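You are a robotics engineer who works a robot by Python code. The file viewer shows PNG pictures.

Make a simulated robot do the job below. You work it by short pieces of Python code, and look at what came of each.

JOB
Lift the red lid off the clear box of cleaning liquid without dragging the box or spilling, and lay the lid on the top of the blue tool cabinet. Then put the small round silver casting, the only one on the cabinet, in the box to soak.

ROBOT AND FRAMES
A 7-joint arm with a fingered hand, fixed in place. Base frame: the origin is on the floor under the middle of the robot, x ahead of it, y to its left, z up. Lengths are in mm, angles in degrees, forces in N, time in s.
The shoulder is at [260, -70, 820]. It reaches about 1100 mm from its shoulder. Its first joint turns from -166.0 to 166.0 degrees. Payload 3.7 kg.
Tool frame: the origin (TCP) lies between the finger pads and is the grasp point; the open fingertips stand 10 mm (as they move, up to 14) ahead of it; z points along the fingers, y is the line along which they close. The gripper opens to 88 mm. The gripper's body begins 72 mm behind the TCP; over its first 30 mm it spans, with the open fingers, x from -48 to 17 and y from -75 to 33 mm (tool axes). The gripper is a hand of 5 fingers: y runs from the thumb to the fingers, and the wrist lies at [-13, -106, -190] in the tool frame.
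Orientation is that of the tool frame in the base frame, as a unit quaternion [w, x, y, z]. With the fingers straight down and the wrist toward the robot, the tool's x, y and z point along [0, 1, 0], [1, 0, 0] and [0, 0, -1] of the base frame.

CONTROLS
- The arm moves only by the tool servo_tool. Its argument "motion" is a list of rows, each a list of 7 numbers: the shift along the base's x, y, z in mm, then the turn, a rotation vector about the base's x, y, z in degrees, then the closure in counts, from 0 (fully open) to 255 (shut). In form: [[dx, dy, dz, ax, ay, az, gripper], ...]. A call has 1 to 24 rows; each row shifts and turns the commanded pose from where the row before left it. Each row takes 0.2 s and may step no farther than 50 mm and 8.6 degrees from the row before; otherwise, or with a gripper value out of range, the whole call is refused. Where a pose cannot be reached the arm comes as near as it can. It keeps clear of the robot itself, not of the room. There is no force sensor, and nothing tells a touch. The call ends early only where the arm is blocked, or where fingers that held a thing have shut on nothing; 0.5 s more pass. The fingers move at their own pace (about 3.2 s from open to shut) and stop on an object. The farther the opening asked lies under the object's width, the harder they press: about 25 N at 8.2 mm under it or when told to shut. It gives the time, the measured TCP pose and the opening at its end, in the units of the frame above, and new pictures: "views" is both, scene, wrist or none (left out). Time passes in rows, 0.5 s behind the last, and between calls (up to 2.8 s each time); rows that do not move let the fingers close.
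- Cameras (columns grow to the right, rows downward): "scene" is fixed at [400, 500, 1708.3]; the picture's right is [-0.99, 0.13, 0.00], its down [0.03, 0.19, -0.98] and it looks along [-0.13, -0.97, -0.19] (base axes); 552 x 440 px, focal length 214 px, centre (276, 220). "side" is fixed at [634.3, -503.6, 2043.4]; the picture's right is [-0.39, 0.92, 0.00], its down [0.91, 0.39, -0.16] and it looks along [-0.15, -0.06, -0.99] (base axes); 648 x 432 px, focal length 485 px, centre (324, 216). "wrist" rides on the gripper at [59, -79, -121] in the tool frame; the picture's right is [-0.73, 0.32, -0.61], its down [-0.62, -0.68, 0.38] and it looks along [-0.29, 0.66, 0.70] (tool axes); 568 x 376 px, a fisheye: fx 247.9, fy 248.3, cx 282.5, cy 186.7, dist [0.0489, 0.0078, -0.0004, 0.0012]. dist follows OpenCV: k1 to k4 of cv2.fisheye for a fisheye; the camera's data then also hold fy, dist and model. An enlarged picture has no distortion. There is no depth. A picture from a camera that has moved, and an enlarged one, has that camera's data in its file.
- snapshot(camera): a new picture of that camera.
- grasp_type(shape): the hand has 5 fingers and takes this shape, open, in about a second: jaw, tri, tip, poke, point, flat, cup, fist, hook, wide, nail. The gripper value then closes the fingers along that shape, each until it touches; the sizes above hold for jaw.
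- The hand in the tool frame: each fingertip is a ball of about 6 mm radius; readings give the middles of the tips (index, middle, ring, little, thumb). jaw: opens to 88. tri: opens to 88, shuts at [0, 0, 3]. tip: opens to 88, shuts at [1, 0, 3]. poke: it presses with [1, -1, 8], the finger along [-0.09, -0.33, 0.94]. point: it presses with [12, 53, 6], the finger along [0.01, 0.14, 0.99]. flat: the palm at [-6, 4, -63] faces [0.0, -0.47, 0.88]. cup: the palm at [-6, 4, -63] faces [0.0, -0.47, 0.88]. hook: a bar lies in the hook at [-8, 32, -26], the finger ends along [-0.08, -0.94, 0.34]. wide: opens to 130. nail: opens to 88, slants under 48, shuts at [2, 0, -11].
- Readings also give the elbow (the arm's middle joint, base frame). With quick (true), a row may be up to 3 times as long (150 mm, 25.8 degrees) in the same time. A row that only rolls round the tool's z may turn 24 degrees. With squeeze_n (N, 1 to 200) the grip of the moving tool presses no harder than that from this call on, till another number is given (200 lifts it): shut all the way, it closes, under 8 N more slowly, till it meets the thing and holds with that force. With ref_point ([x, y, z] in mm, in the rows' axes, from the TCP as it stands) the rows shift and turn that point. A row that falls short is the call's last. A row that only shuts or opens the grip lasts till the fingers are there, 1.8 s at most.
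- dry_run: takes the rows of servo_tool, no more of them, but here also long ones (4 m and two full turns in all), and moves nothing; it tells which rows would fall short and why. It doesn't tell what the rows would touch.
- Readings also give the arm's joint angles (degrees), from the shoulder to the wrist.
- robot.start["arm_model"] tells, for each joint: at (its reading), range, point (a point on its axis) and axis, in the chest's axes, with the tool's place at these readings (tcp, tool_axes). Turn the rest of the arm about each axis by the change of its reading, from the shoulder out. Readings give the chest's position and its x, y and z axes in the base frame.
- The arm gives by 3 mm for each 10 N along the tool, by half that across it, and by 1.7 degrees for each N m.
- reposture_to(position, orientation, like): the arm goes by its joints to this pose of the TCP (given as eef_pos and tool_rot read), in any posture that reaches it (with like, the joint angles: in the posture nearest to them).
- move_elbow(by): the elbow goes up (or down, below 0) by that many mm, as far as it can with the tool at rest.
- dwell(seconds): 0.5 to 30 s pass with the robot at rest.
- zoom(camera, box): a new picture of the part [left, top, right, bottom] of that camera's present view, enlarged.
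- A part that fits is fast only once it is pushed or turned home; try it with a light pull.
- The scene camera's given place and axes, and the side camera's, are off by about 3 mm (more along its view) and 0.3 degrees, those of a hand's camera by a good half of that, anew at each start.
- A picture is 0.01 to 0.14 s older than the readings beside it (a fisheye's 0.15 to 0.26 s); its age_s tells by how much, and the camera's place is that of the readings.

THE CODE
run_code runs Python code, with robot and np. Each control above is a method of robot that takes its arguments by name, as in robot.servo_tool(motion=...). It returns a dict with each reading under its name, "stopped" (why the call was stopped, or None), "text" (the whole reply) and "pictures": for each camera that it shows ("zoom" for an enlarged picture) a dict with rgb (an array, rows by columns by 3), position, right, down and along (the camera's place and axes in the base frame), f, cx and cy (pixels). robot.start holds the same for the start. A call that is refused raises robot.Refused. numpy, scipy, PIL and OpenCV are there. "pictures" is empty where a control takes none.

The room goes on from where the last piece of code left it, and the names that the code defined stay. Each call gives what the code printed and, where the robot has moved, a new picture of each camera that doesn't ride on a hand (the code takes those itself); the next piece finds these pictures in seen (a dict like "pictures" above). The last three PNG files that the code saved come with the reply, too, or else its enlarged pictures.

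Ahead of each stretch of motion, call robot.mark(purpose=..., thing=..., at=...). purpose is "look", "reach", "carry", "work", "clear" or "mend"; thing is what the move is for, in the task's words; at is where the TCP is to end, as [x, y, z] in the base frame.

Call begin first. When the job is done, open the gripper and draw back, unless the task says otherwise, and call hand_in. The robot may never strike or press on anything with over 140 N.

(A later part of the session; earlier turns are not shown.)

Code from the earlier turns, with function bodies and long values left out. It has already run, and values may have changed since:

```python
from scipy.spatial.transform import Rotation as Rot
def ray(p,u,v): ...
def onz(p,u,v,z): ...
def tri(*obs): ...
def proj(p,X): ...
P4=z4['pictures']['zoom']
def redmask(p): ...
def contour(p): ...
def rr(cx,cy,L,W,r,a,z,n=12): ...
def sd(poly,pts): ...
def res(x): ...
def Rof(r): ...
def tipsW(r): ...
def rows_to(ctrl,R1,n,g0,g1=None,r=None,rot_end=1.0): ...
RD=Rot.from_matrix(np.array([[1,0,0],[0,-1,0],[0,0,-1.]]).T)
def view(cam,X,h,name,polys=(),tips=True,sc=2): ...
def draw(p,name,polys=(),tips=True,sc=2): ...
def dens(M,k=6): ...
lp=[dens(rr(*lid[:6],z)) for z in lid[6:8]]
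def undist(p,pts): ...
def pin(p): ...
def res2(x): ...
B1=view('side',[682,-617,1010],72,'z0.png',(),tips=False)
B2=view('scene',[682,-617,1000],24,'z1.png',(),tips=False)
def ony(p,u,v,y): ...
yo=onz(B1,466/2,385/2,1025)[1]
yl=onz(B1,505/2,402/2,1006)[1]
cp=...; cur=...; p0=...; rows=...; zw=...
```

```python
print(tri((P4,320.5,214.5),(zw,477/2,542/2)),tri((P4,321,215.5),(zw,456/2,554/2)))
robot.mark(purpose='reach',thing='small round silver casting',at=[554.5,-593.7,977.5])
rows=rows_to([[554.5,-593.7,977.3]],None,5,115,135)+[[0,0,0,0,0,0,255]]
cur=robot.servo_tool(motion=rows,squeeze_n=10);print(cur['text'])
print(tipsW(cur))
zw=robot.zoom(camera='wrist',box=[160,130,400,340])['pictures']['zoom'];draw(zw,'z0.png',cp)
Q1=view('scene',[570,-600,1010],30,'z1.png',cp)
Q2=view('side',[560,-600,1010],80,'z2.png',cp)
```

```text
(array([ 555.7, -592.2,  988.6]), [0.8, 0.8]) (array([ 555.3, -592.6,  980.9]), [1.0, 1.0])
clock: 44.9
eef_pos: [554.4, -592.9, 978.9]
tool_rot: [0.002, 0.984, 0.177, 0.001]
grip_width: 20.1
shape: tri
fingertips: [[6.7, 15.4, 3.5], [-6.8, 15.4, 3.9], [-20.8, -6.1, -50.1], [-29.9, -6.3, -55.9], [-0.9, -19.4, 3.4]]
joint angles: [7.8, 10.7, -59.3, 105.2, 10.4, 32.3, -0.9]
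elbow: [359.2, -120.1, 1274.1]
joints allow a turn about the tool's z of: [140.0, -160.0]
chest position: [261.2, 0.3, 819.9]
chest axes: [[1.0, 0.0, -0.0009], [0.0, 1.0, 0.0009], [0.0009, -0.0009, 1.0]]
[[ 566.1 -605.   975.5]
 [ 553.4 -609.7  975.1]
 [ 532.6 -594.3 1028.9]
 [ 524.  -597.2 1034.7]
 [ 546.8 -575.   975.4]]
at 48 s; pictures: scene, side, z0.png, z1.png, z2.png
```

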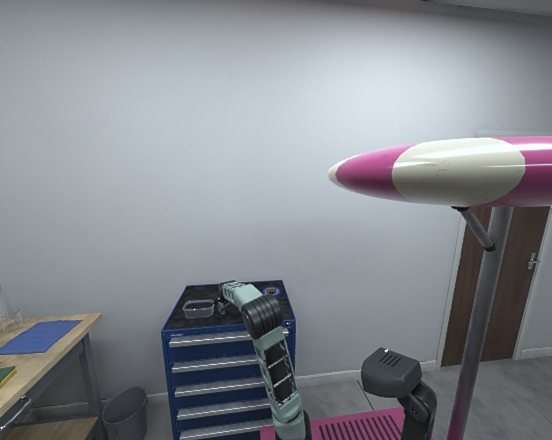

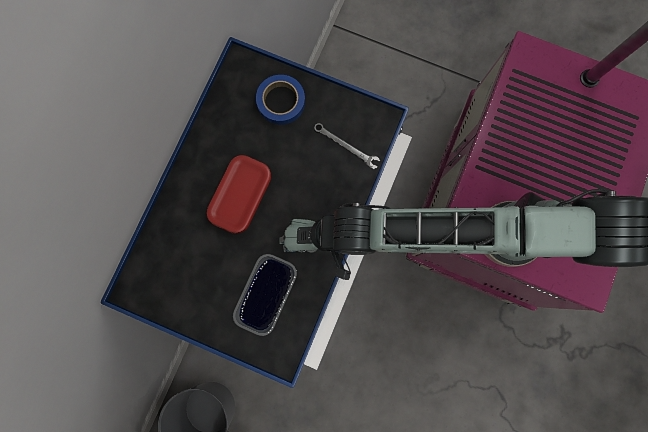

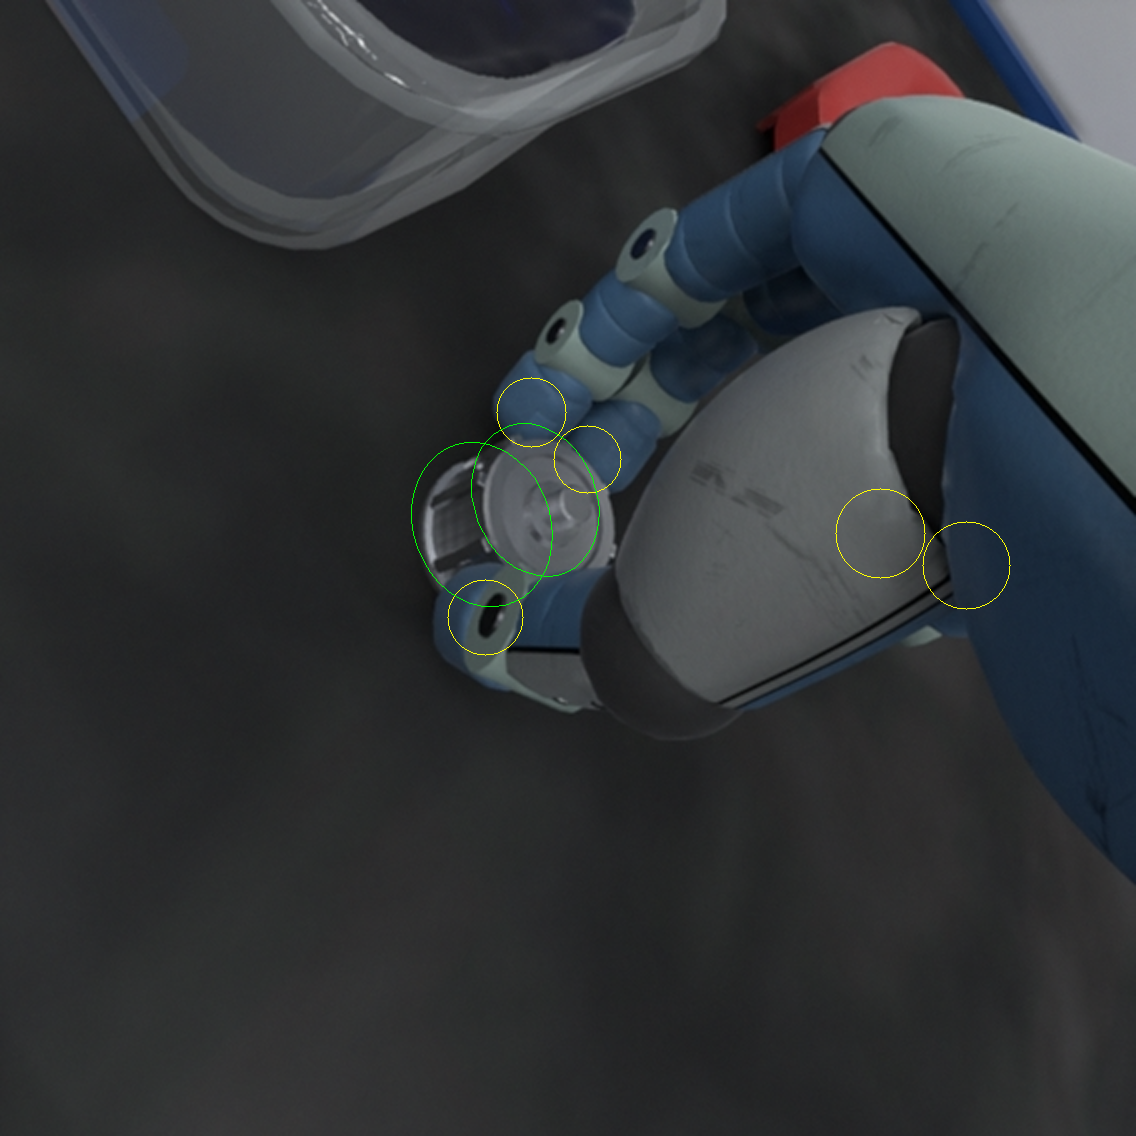

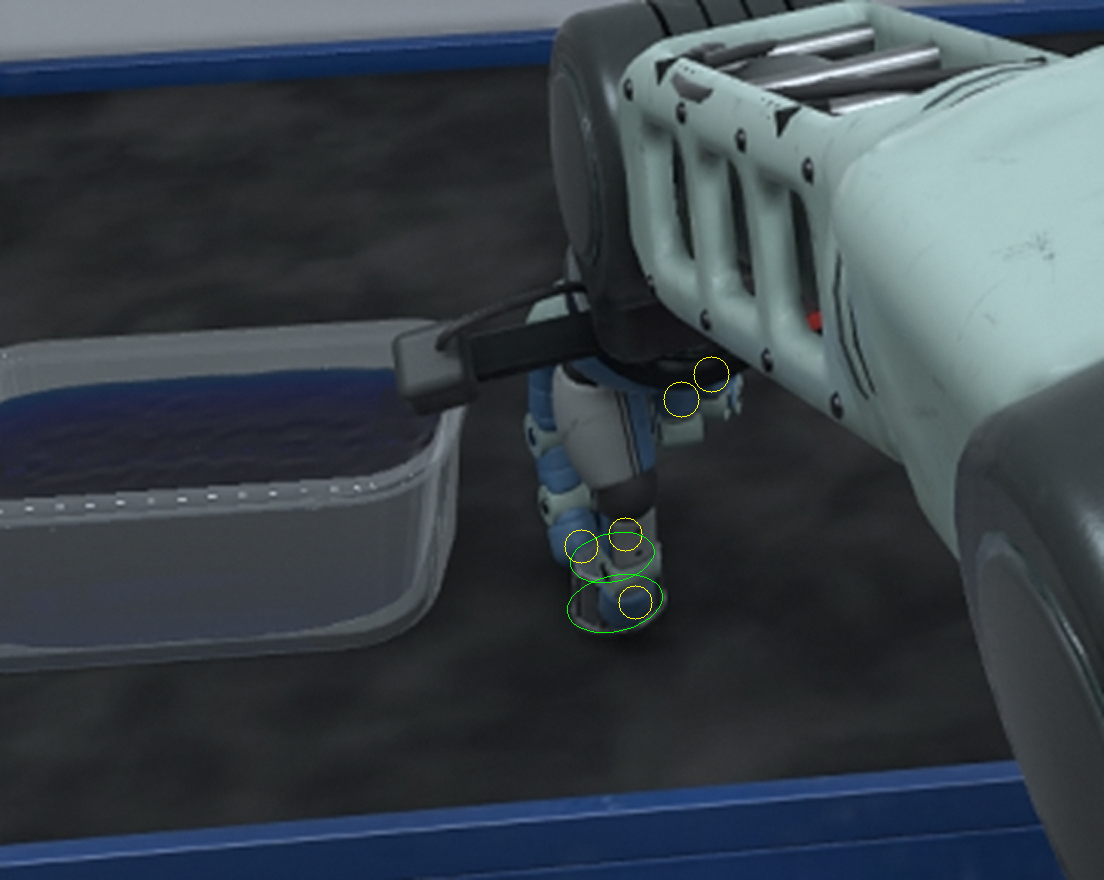

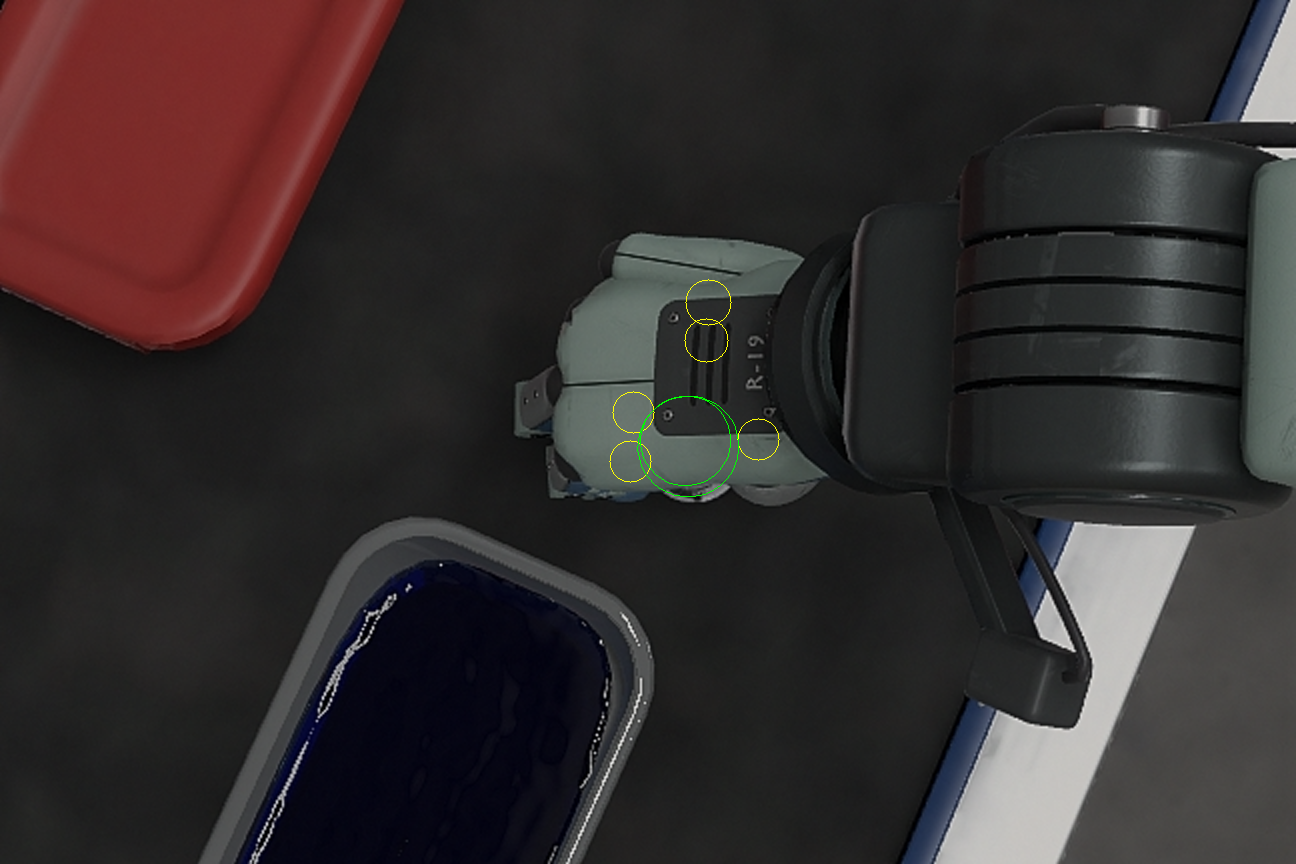

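```python
robot.mark(purpose='carry',thing='small round silver casting',at=[681,-609,992])
RB=Rot.from_euler('z',88,degrees=True)*RD
p0=np.array(cur['eef_pos'])
n=20
rows=rows_to([p0+[0,0,55],p0+[0,0,85],p0+[0,0,115],[640,-604,1100],[681,-609,1085],[681,-609,1046]],None,n,255)
t=np.linspace(0,1,n+1);er=0.5-0.5*np.cos(np.pi*np.clip((t-0.27)/0.73,0,1))
rv=(RB*Rof(cur).inv()).as_rotvec(degrees=True)
for i in range(n): rows[i][3:6]=map(float,rv*(er[i+1]-er[i]))
print(np.c_[p0+np.cumsum(np.array(rows)[:,:3],0),20+np.cumsum(np.array(rows)[:,5])])
d=robot.dry_run(motion=rows+[[0,0,-60,0,0,0,255]]);print(d['text'])
if d['text'].startswith('every row'):
    cur=robot.servo_tool(motion=rows);print(cur['text'])
    bp=[dens(rr(682,-616,152,77.3,22,0,1025))]
    W3=robot.snapshot(camera='wrist')['pictures']['wrist'];draw(W3,'z0.png',bp)
    Q1=view('scene',[682,-617,1040],32,'z1.png',bp)
    Q2=view('side',[682,-617,1030],80,'z2.png',bp)
```

```text
[[ 554.4 -592.9  980.3   20. ]
 [ 554.4 -592.9  984.5   20. ]
 [ 554.4 -592.9  991.4   20. ]
 [ 554.4 -592.9 1000.8   20. ]
 [ 554.6 -592.9 1012.4   20. ]
 [ 555.2 -593.  1026.1   20.3]
 [ 557.3 -593.3 1041.2   22. ]
 [ 562.8 -594.  1056.8   25.2]
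 [ 573.6 -595.4 1070.3   29.6]
 [ 588.8 -597.3 1079.5   35.3]
 [ 605.8 -599.5 1084.4   41.7]
 [ 623.  -601.7 1085.8   48.7]
 [ 639.4 -603.8 1084.5   56. ]
 [ 654.1 -605.6 1080.6   63.1]
 [ 666.1 -607.1 1074.4   69.9]
 [ 674.5 -608.2 1066.4   75.8]
 [ 679.  -608.8 1058.2   80.8]
 [ 680.6 -609.  1051.6   84.5]
 [ 681.  -609.  1047.4   86.8]
 [ 681.  -609.  1046.    87.6]]
every row is in reach
fingertips at the last pose, as now bent (base frame): [[698.0, -602.0, 982.0], [698.0, -616.0, 982.0], [678.0, -629.0, 1040.0], [676.0, -639.0, 1044.0], [664.0, -607.0, 983.0]]
clock: 53.2
eef_pos: [681.8, -609.4, 1046.0]
tool_rot: [-0.003, 0.723, 0.691, 0.0]
grip_width: 21.4
shape: tri
fingertips: [[6.7, 15.4, 3.5], [-7.9, 15.6, 3.5], [-21.4, -3.5, -55.2], [-31.7, -5.2, -58.7], [1.0, -18.0, 1.8]]
joint angles: [38.1, 25.0, -33.6, 73.3, 49.0, 73.4, -74.5]
elbow: [425.6, -227.1, 1228.3]
joints allow a turn about the tool's z of: [170.0, -60.0]
chest position: [261.3, 0.0, 819.9]
chest axes: [[1.0, 0.0, -0.001], [0.0, 1.0, 0.0012], [0.001, -0.0012, 1.0]]
at 56 s; pictures: scene, side, z0.png, z1.png, z2.png
```

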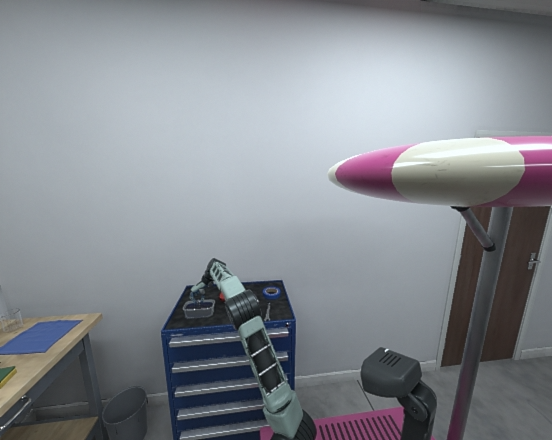

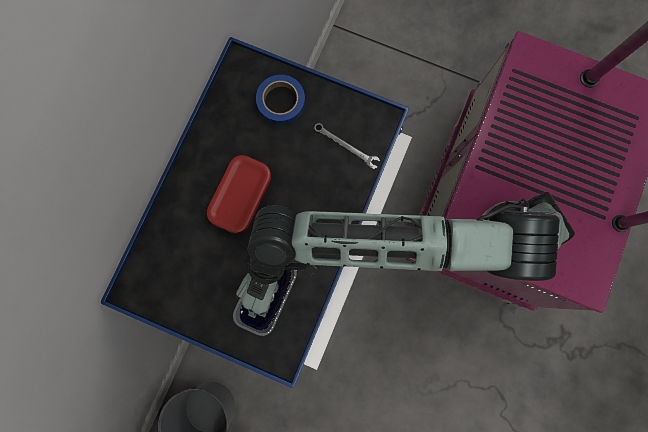

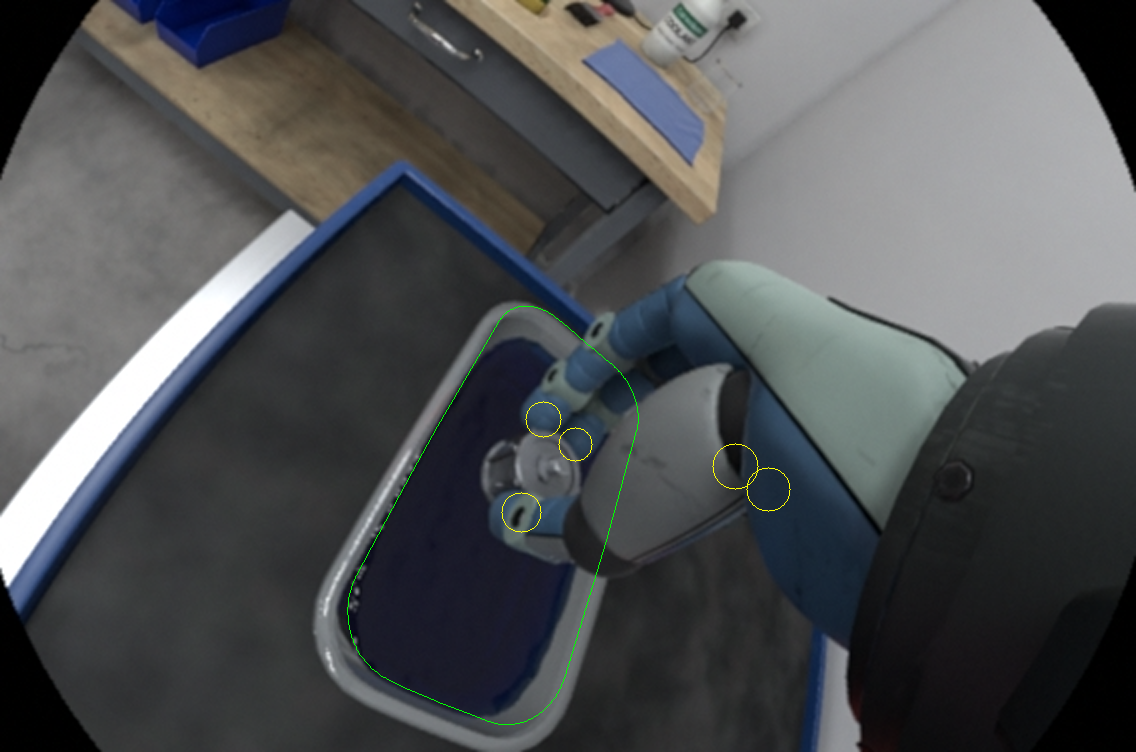

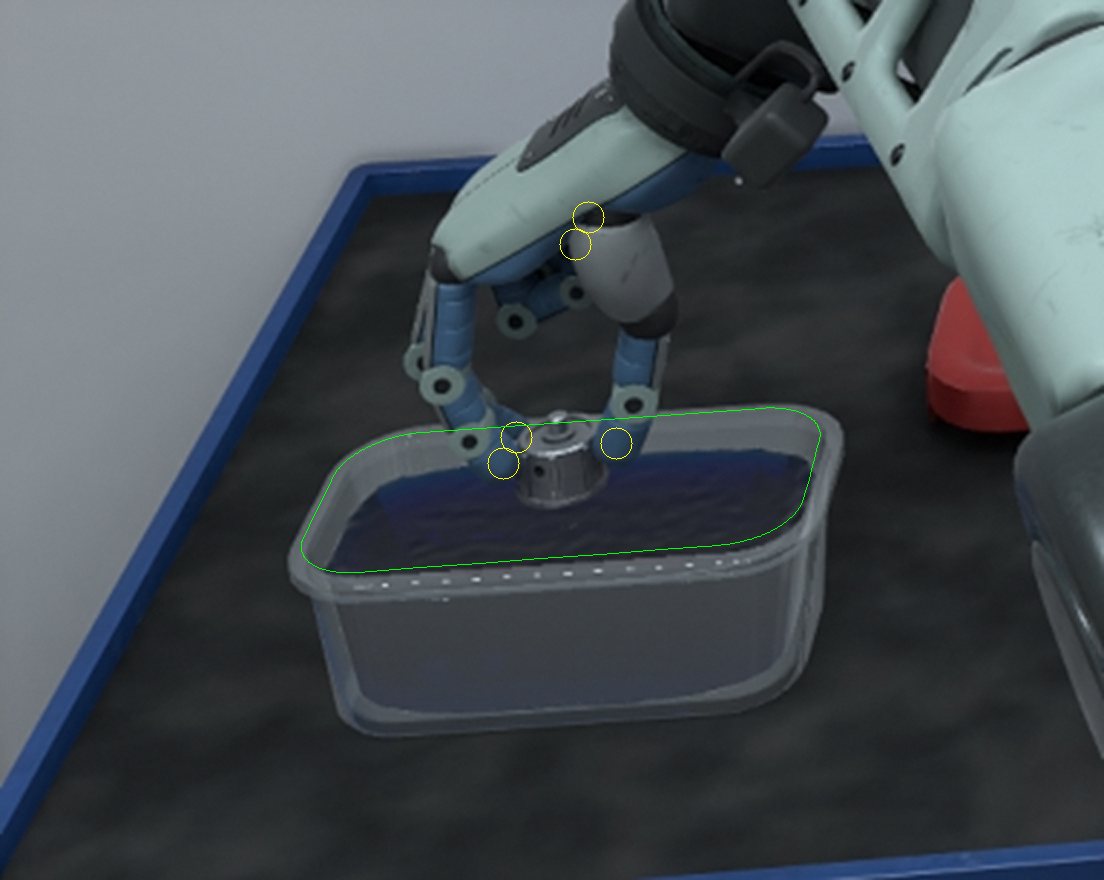

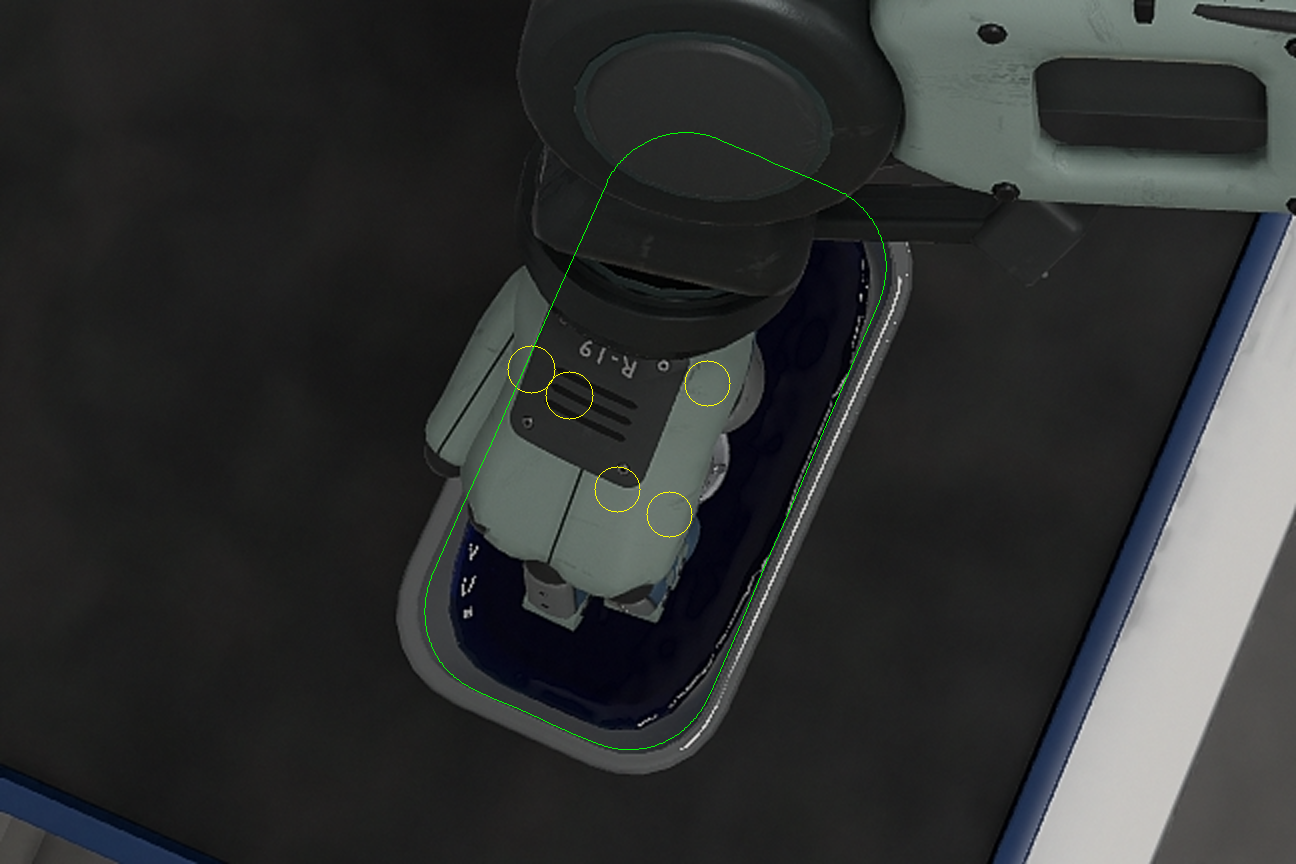

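```python
robot.mark(purpose='carry',thing='small round silver casting',at=[681.5,-608,987])
rows=rows_to([[681.5,-608,987]],None,14,255)
cur=robot.servo_tool(motion=rows);print(cur['text'])
W3=robot.snapshot(camera='wrist')['pictures']['wrist'];draw(W3,'z0.png',(),tips=False)
Q1=view('scene',[682,-617,1020],32,'z1.png',bp,tips=False)
Q2=view('side',[682,-617,1030],80,'z2.png',bp,tips=False)
```

```text
clock: 60.1
eef_pos: [681.3, -607.9, 986.9]
tool_rot: [-0.003, 0.723, 0.691, 0.0]
grip_width: 21.7
shape: tri
fingertips: [[6.7, 15.4, 3.5], [-7.0, 16.3, 3.4], [-21.4, -3.5, -55.2], [-31.7, -5.2, -58.7], [-0.1, -16.7, 2.0]]
joint angles: [37.9, 25.1, -32.1, 81.0, 50.6, 67.1, -79.7]
elbow: [427.8, -227.7, 1227.7]
joints allow a turn about the tool's z of: [180.0, -70.0]
chest position: [261.3, 0.0, 819.9]
chest axes: [[1.0, 0.0, -0.001], [0.0, 1.0, 0.0012], [0.001, -0.0012, 1.0]]
at 63 s; pictures: scene, side, z0.png, z1.png, z2.png
```

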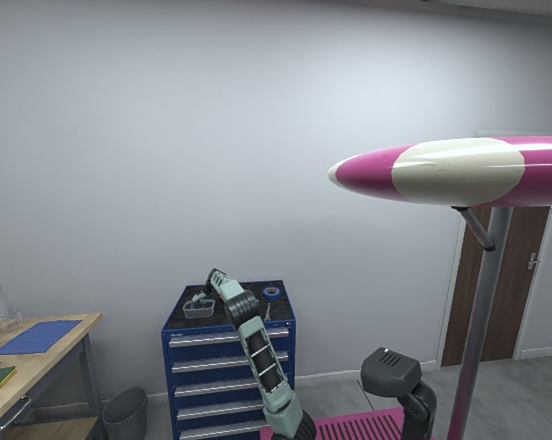

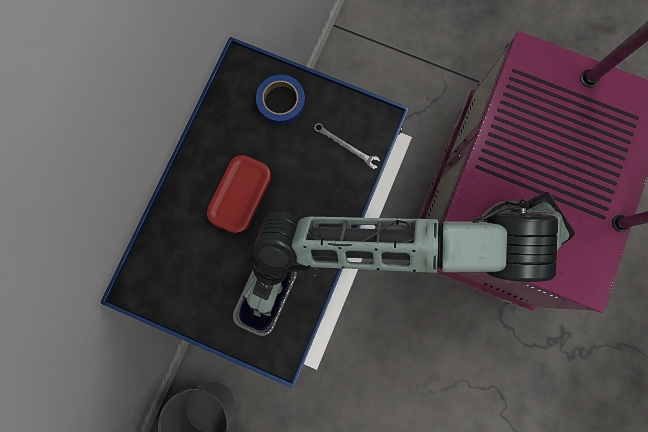

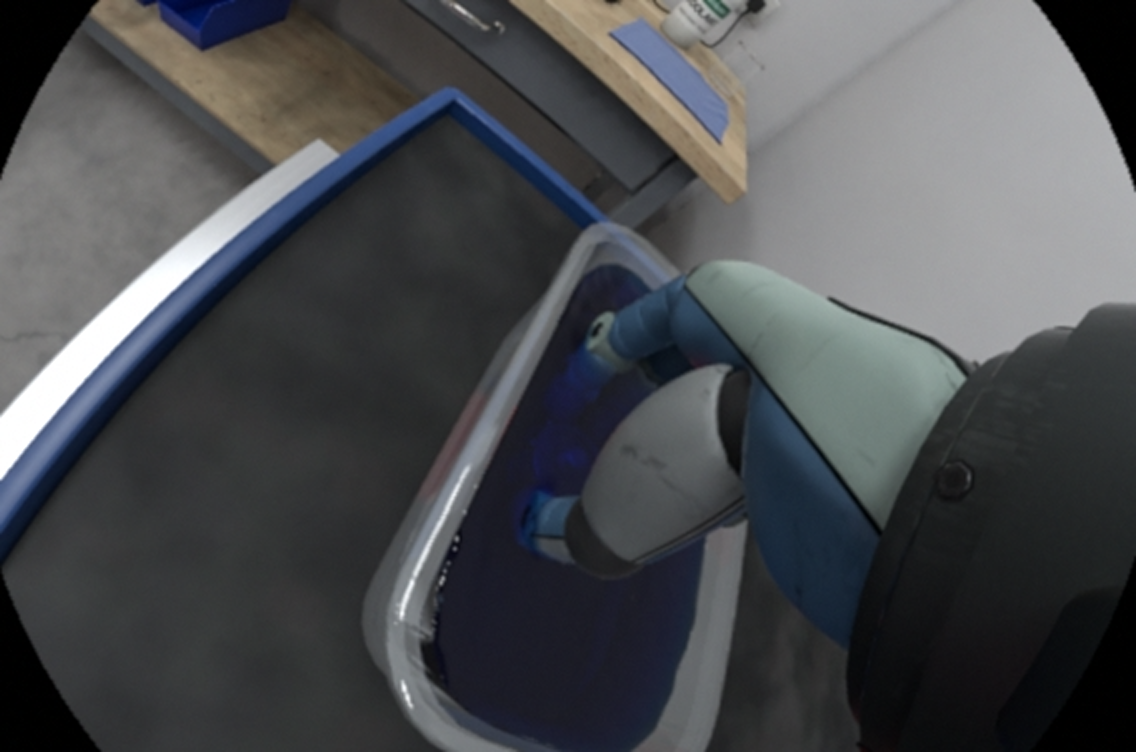

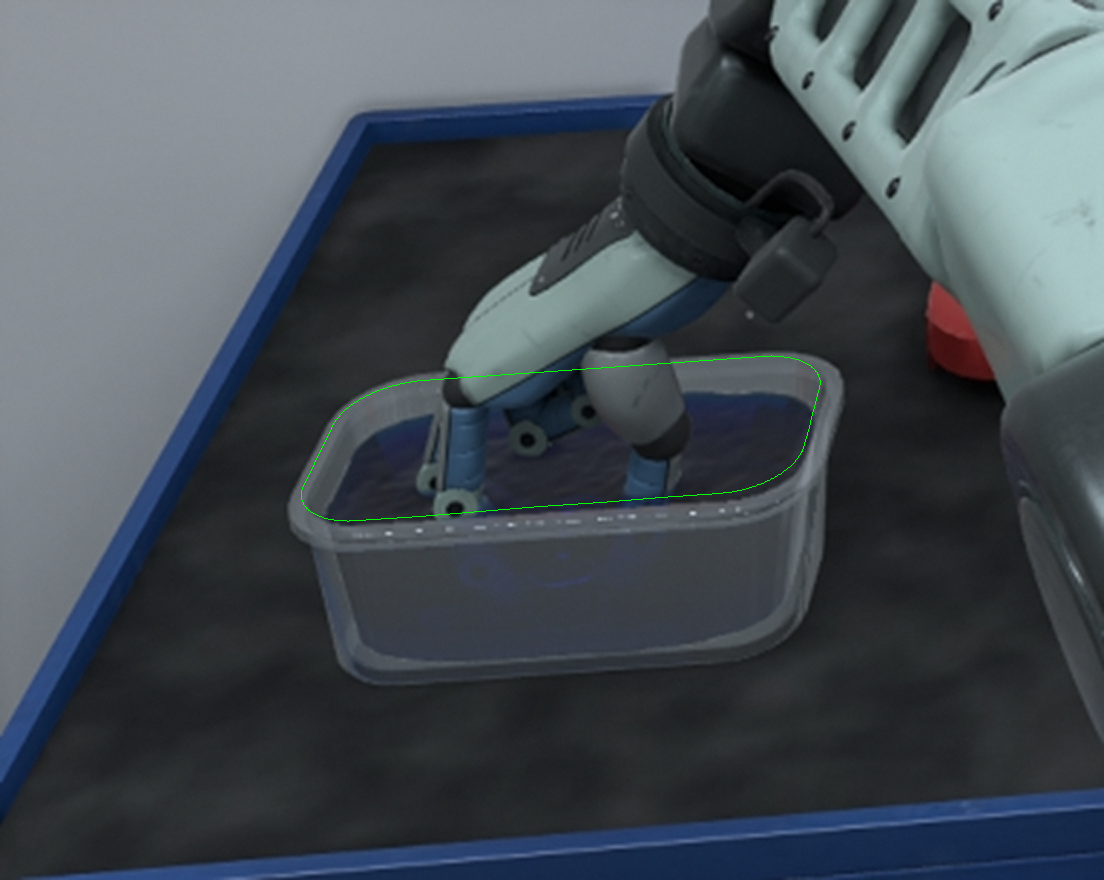

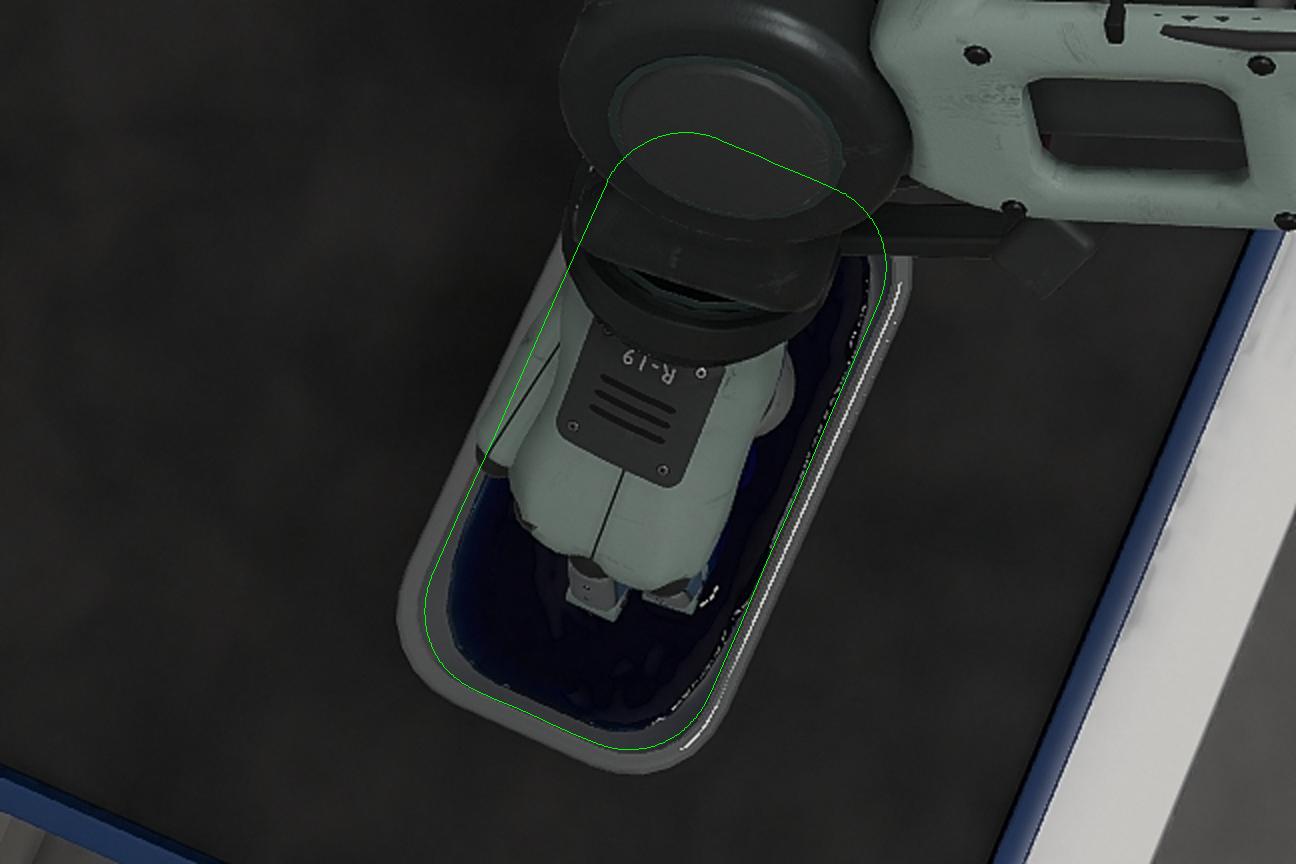

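```python
robot.mark(purpose='clear',thing='small round silver casting',at=[681.5,-608,1052])
rows=[[0,0,0,0,0,0,143]]+rows_to([[681.5,-608,1052]],None,14,143)
cur=robot.servo_tool(motion=rows);print(cur['text'])
zw=robot.zoom(camera='wrist',box=[130,120,400,376])['pictures']['zoom'];draw(zw,'z0.png',(),tips=False)
Q1=view('scene',[682,-617,1030],32,'z1.png',(),tips=False)
```

```text
clock: 66.5
eef_pos: [682.9, -607.1, 1050.8]
tool_rot: [-0.003, 0.723, 0.691, 0.0]
grip_width: 40.1
shape: tri
fingertips: [[6.0, 25.9, 3.0], [-6.4, 25.7, 2.8], [-21.1, -5.9, -45.5], [-30.5, -6.6, -50.6], [-0.4, -25.9, 1.6]]
joint angles: [38.7, 24.6, -32.5, 72.8, 48.2, 73.6, -73.6]
elbow: [421.3, -229.4, 1228.7]
joints allow a turn about the tool's z of: [170.0, -60.0]
chest position: [261.2, 0.0, 819.9]
chest axes: [[1.0, 0.0, -0.001], [0.0, 1.0, 0.0012], [0.001, -0.0012, 1.0]]
at 68 s; pictures: scene, side, z0.png, z1.png
```

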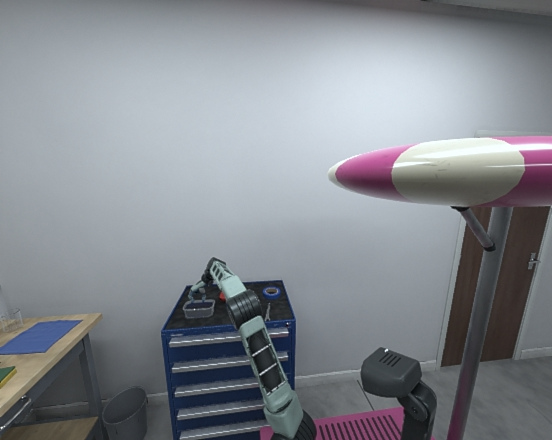

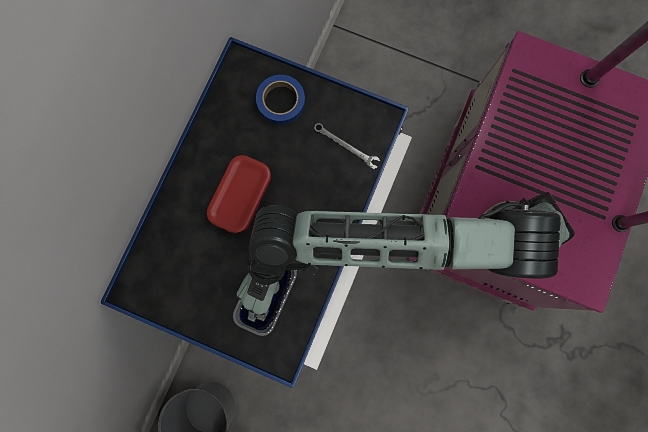

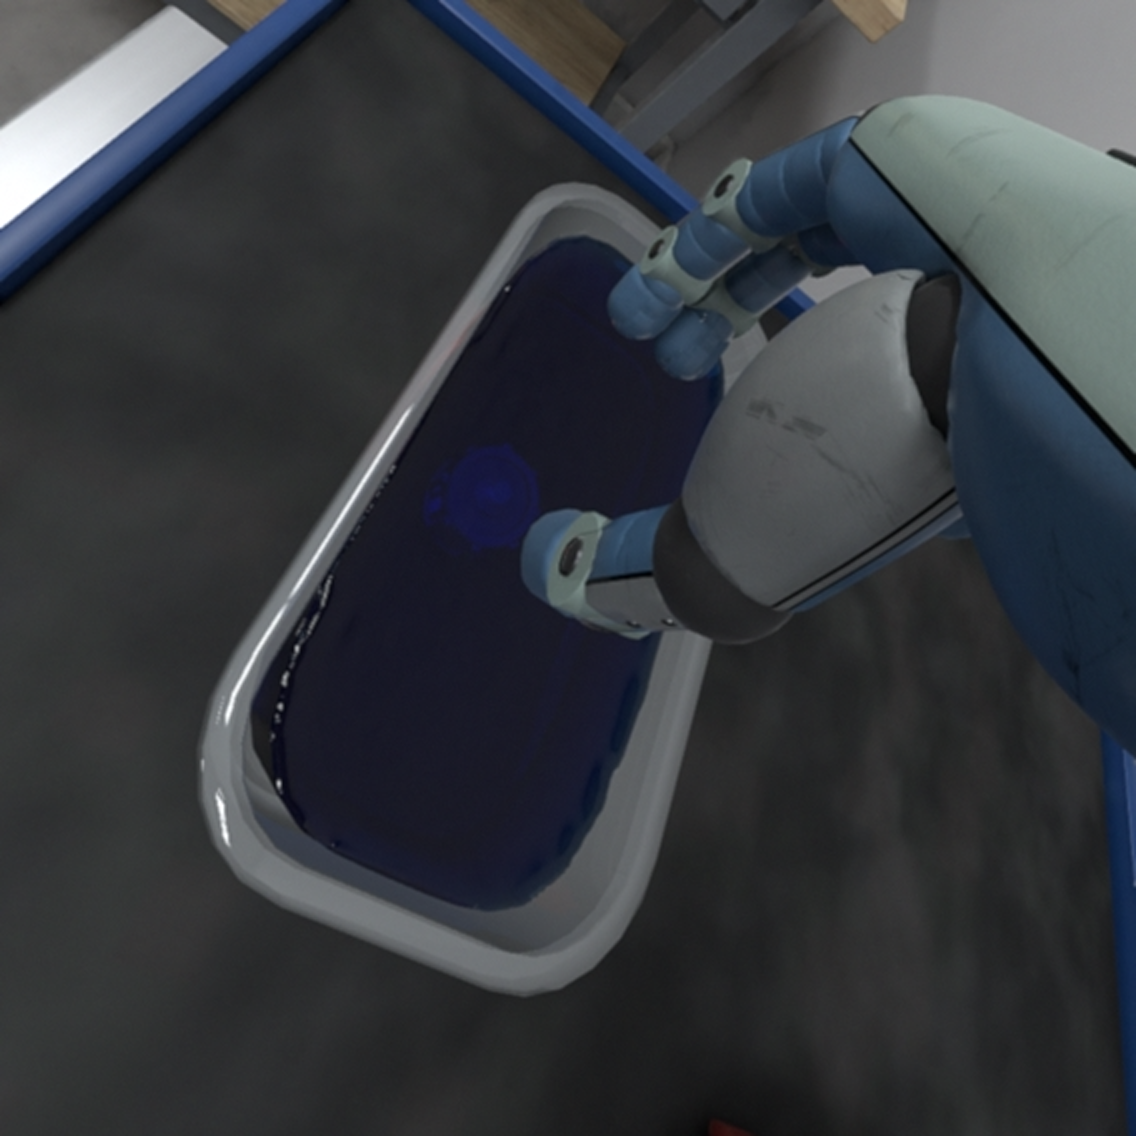

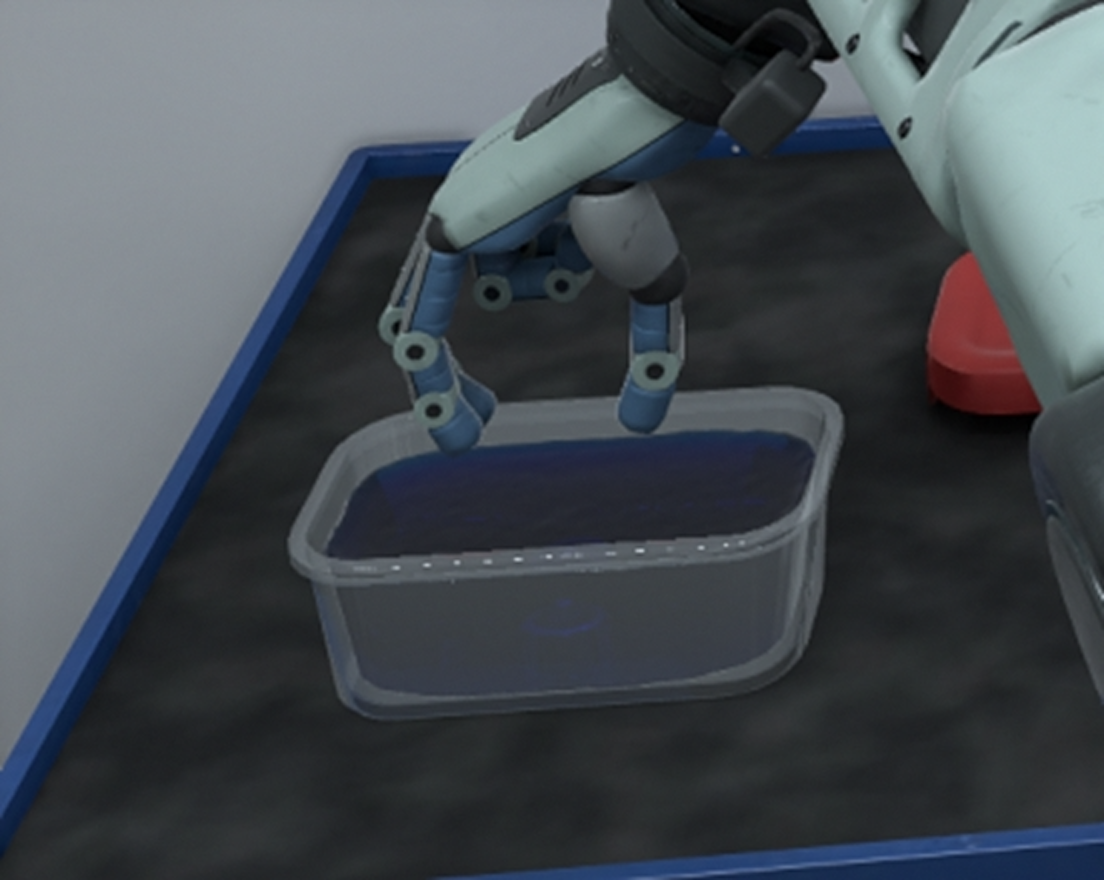

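```python
robot.mark(purpose='clear',thing='box of cleaning liquid',at=[570,-540,1190])
p0=np.array(cur['eef_pos'])
rows=rows_to([p0+[0,0,90],[570,-540,1190]],None,12,143,0)
d=robot.dry_run(motion=rows);print(d['text'])
if d['text'].startswith('every row'):
    cur=robot.servo_tool(motion=rows);print(cur['text'])
    Q2=view('side',[540,-700,980],190,'z0.png',bp,tips=False)
    Q1=view('scene',[600,-660,1000],50,'z1.png',(),tips=False)
    Q3=view('side',[682,-617,1010],80,'z2.png',lp[:1],tips=False)
```

```text
every row is in reach
fingertips at the last pose, as now bent (base frame): [[596.0, -534.0, 1187.0], [595.0, -548.0, 1187.0], [563.0, -560.0, 1236.0], [562.0, -570.0, 1241.0], [544.0, -538.0, 1188.0]]
clock: 71.2
eef_pos: [569.1, -539.3, 1192.8]
tool_rot: [-0.003, 0.723, 0.691, 0.0]
grip_width: 81.8
shape: tri
fingertips: [[7.5, 48.7, 2.7], [-6.8, 49.3, 2.7], [-21.1, -5.9, -45.5], [-30.5, -6.6, -50.6], [0.4, -50.4, 0.0]]
joint angles: [40.1, 10.9, -34.1, 71.0, 40.7, 86.5, -68.2]
elbow: [339.5, -163.0, 1270.0]
joints allow a turn about the tool's z of: [160.0, -40.0]
chest position: [261.1, 0.2, 819.9]
chest axes: [[1.0, 0.0, -0.0009], [0.0, 1.0, 0.001], [0.0009, -0.001, 1.0]]
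at 74 s; pictures: scene, side, z0.png, z1.png, z2.png
```

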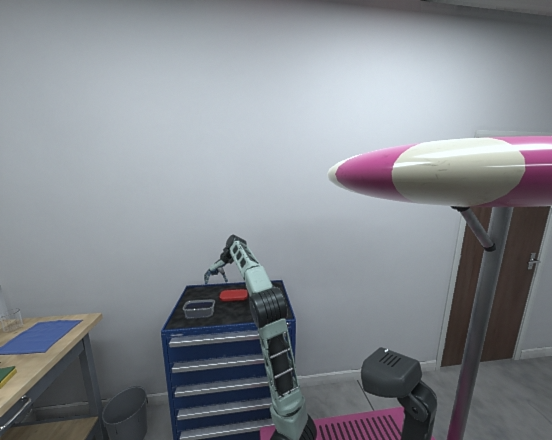

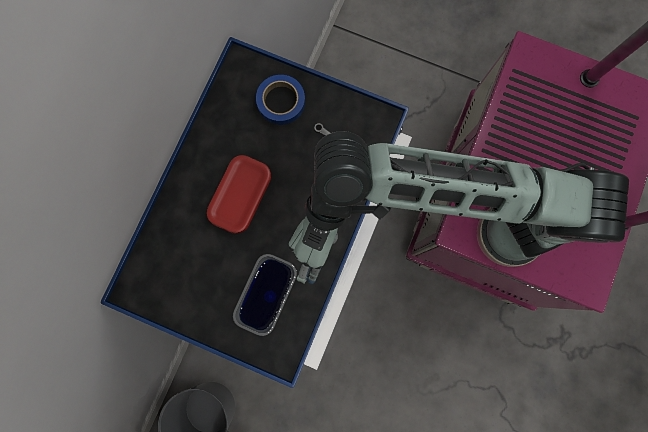

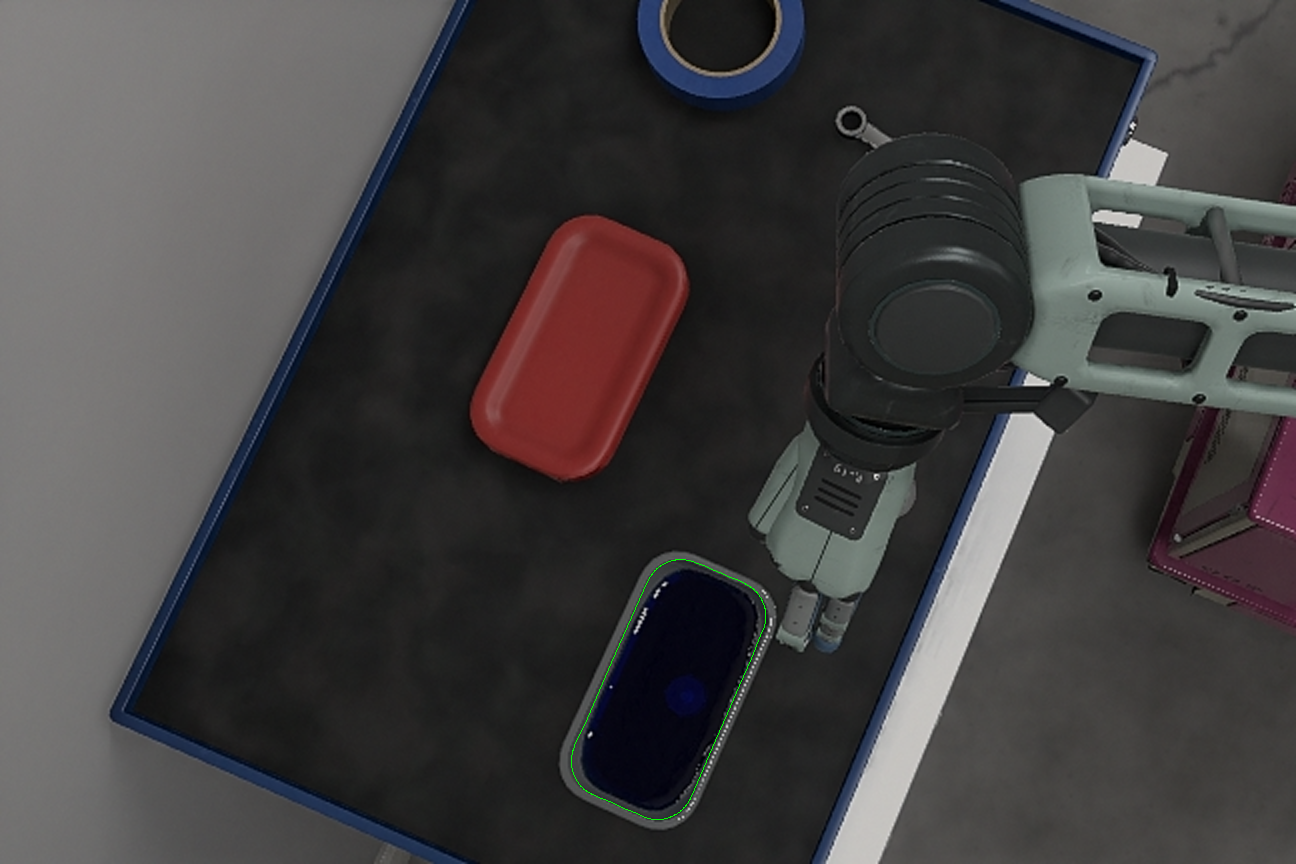

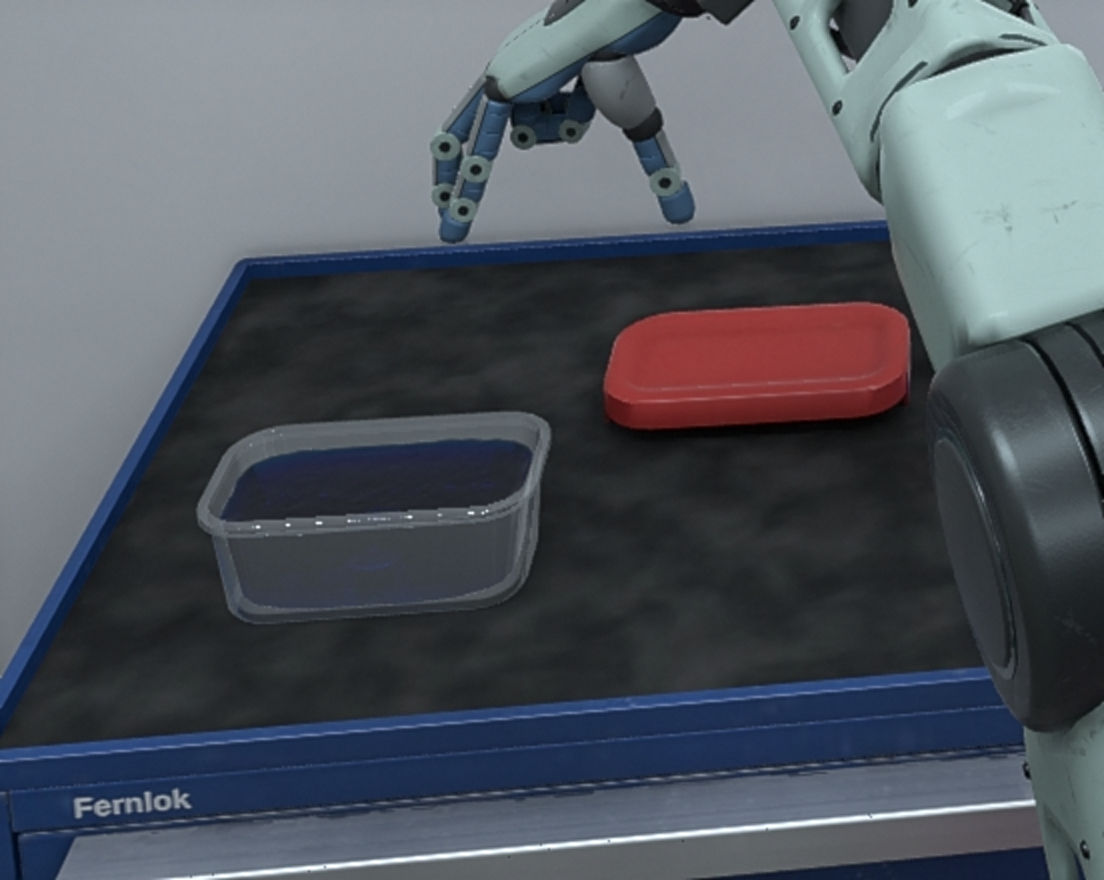

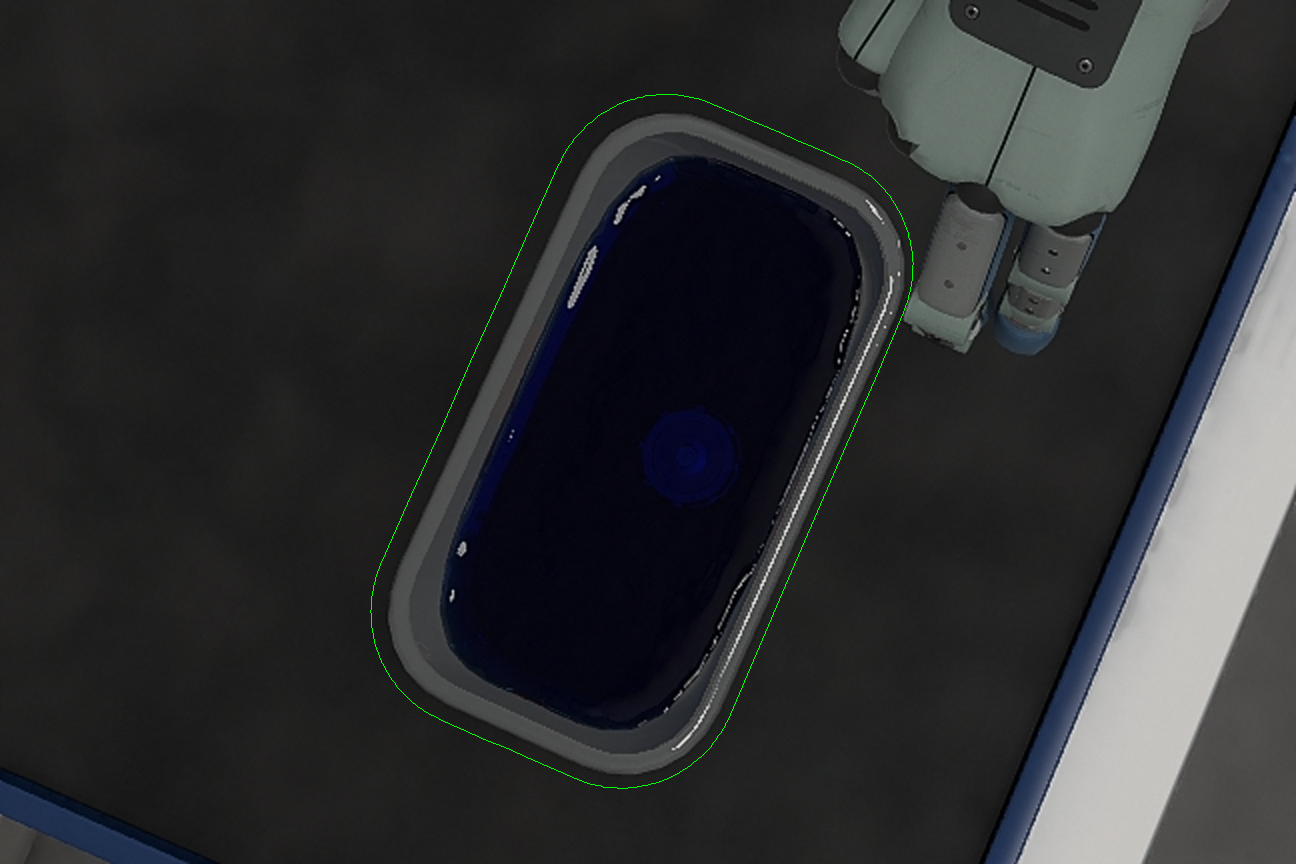

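Request:
hand_in()

```text
Handed in.
```

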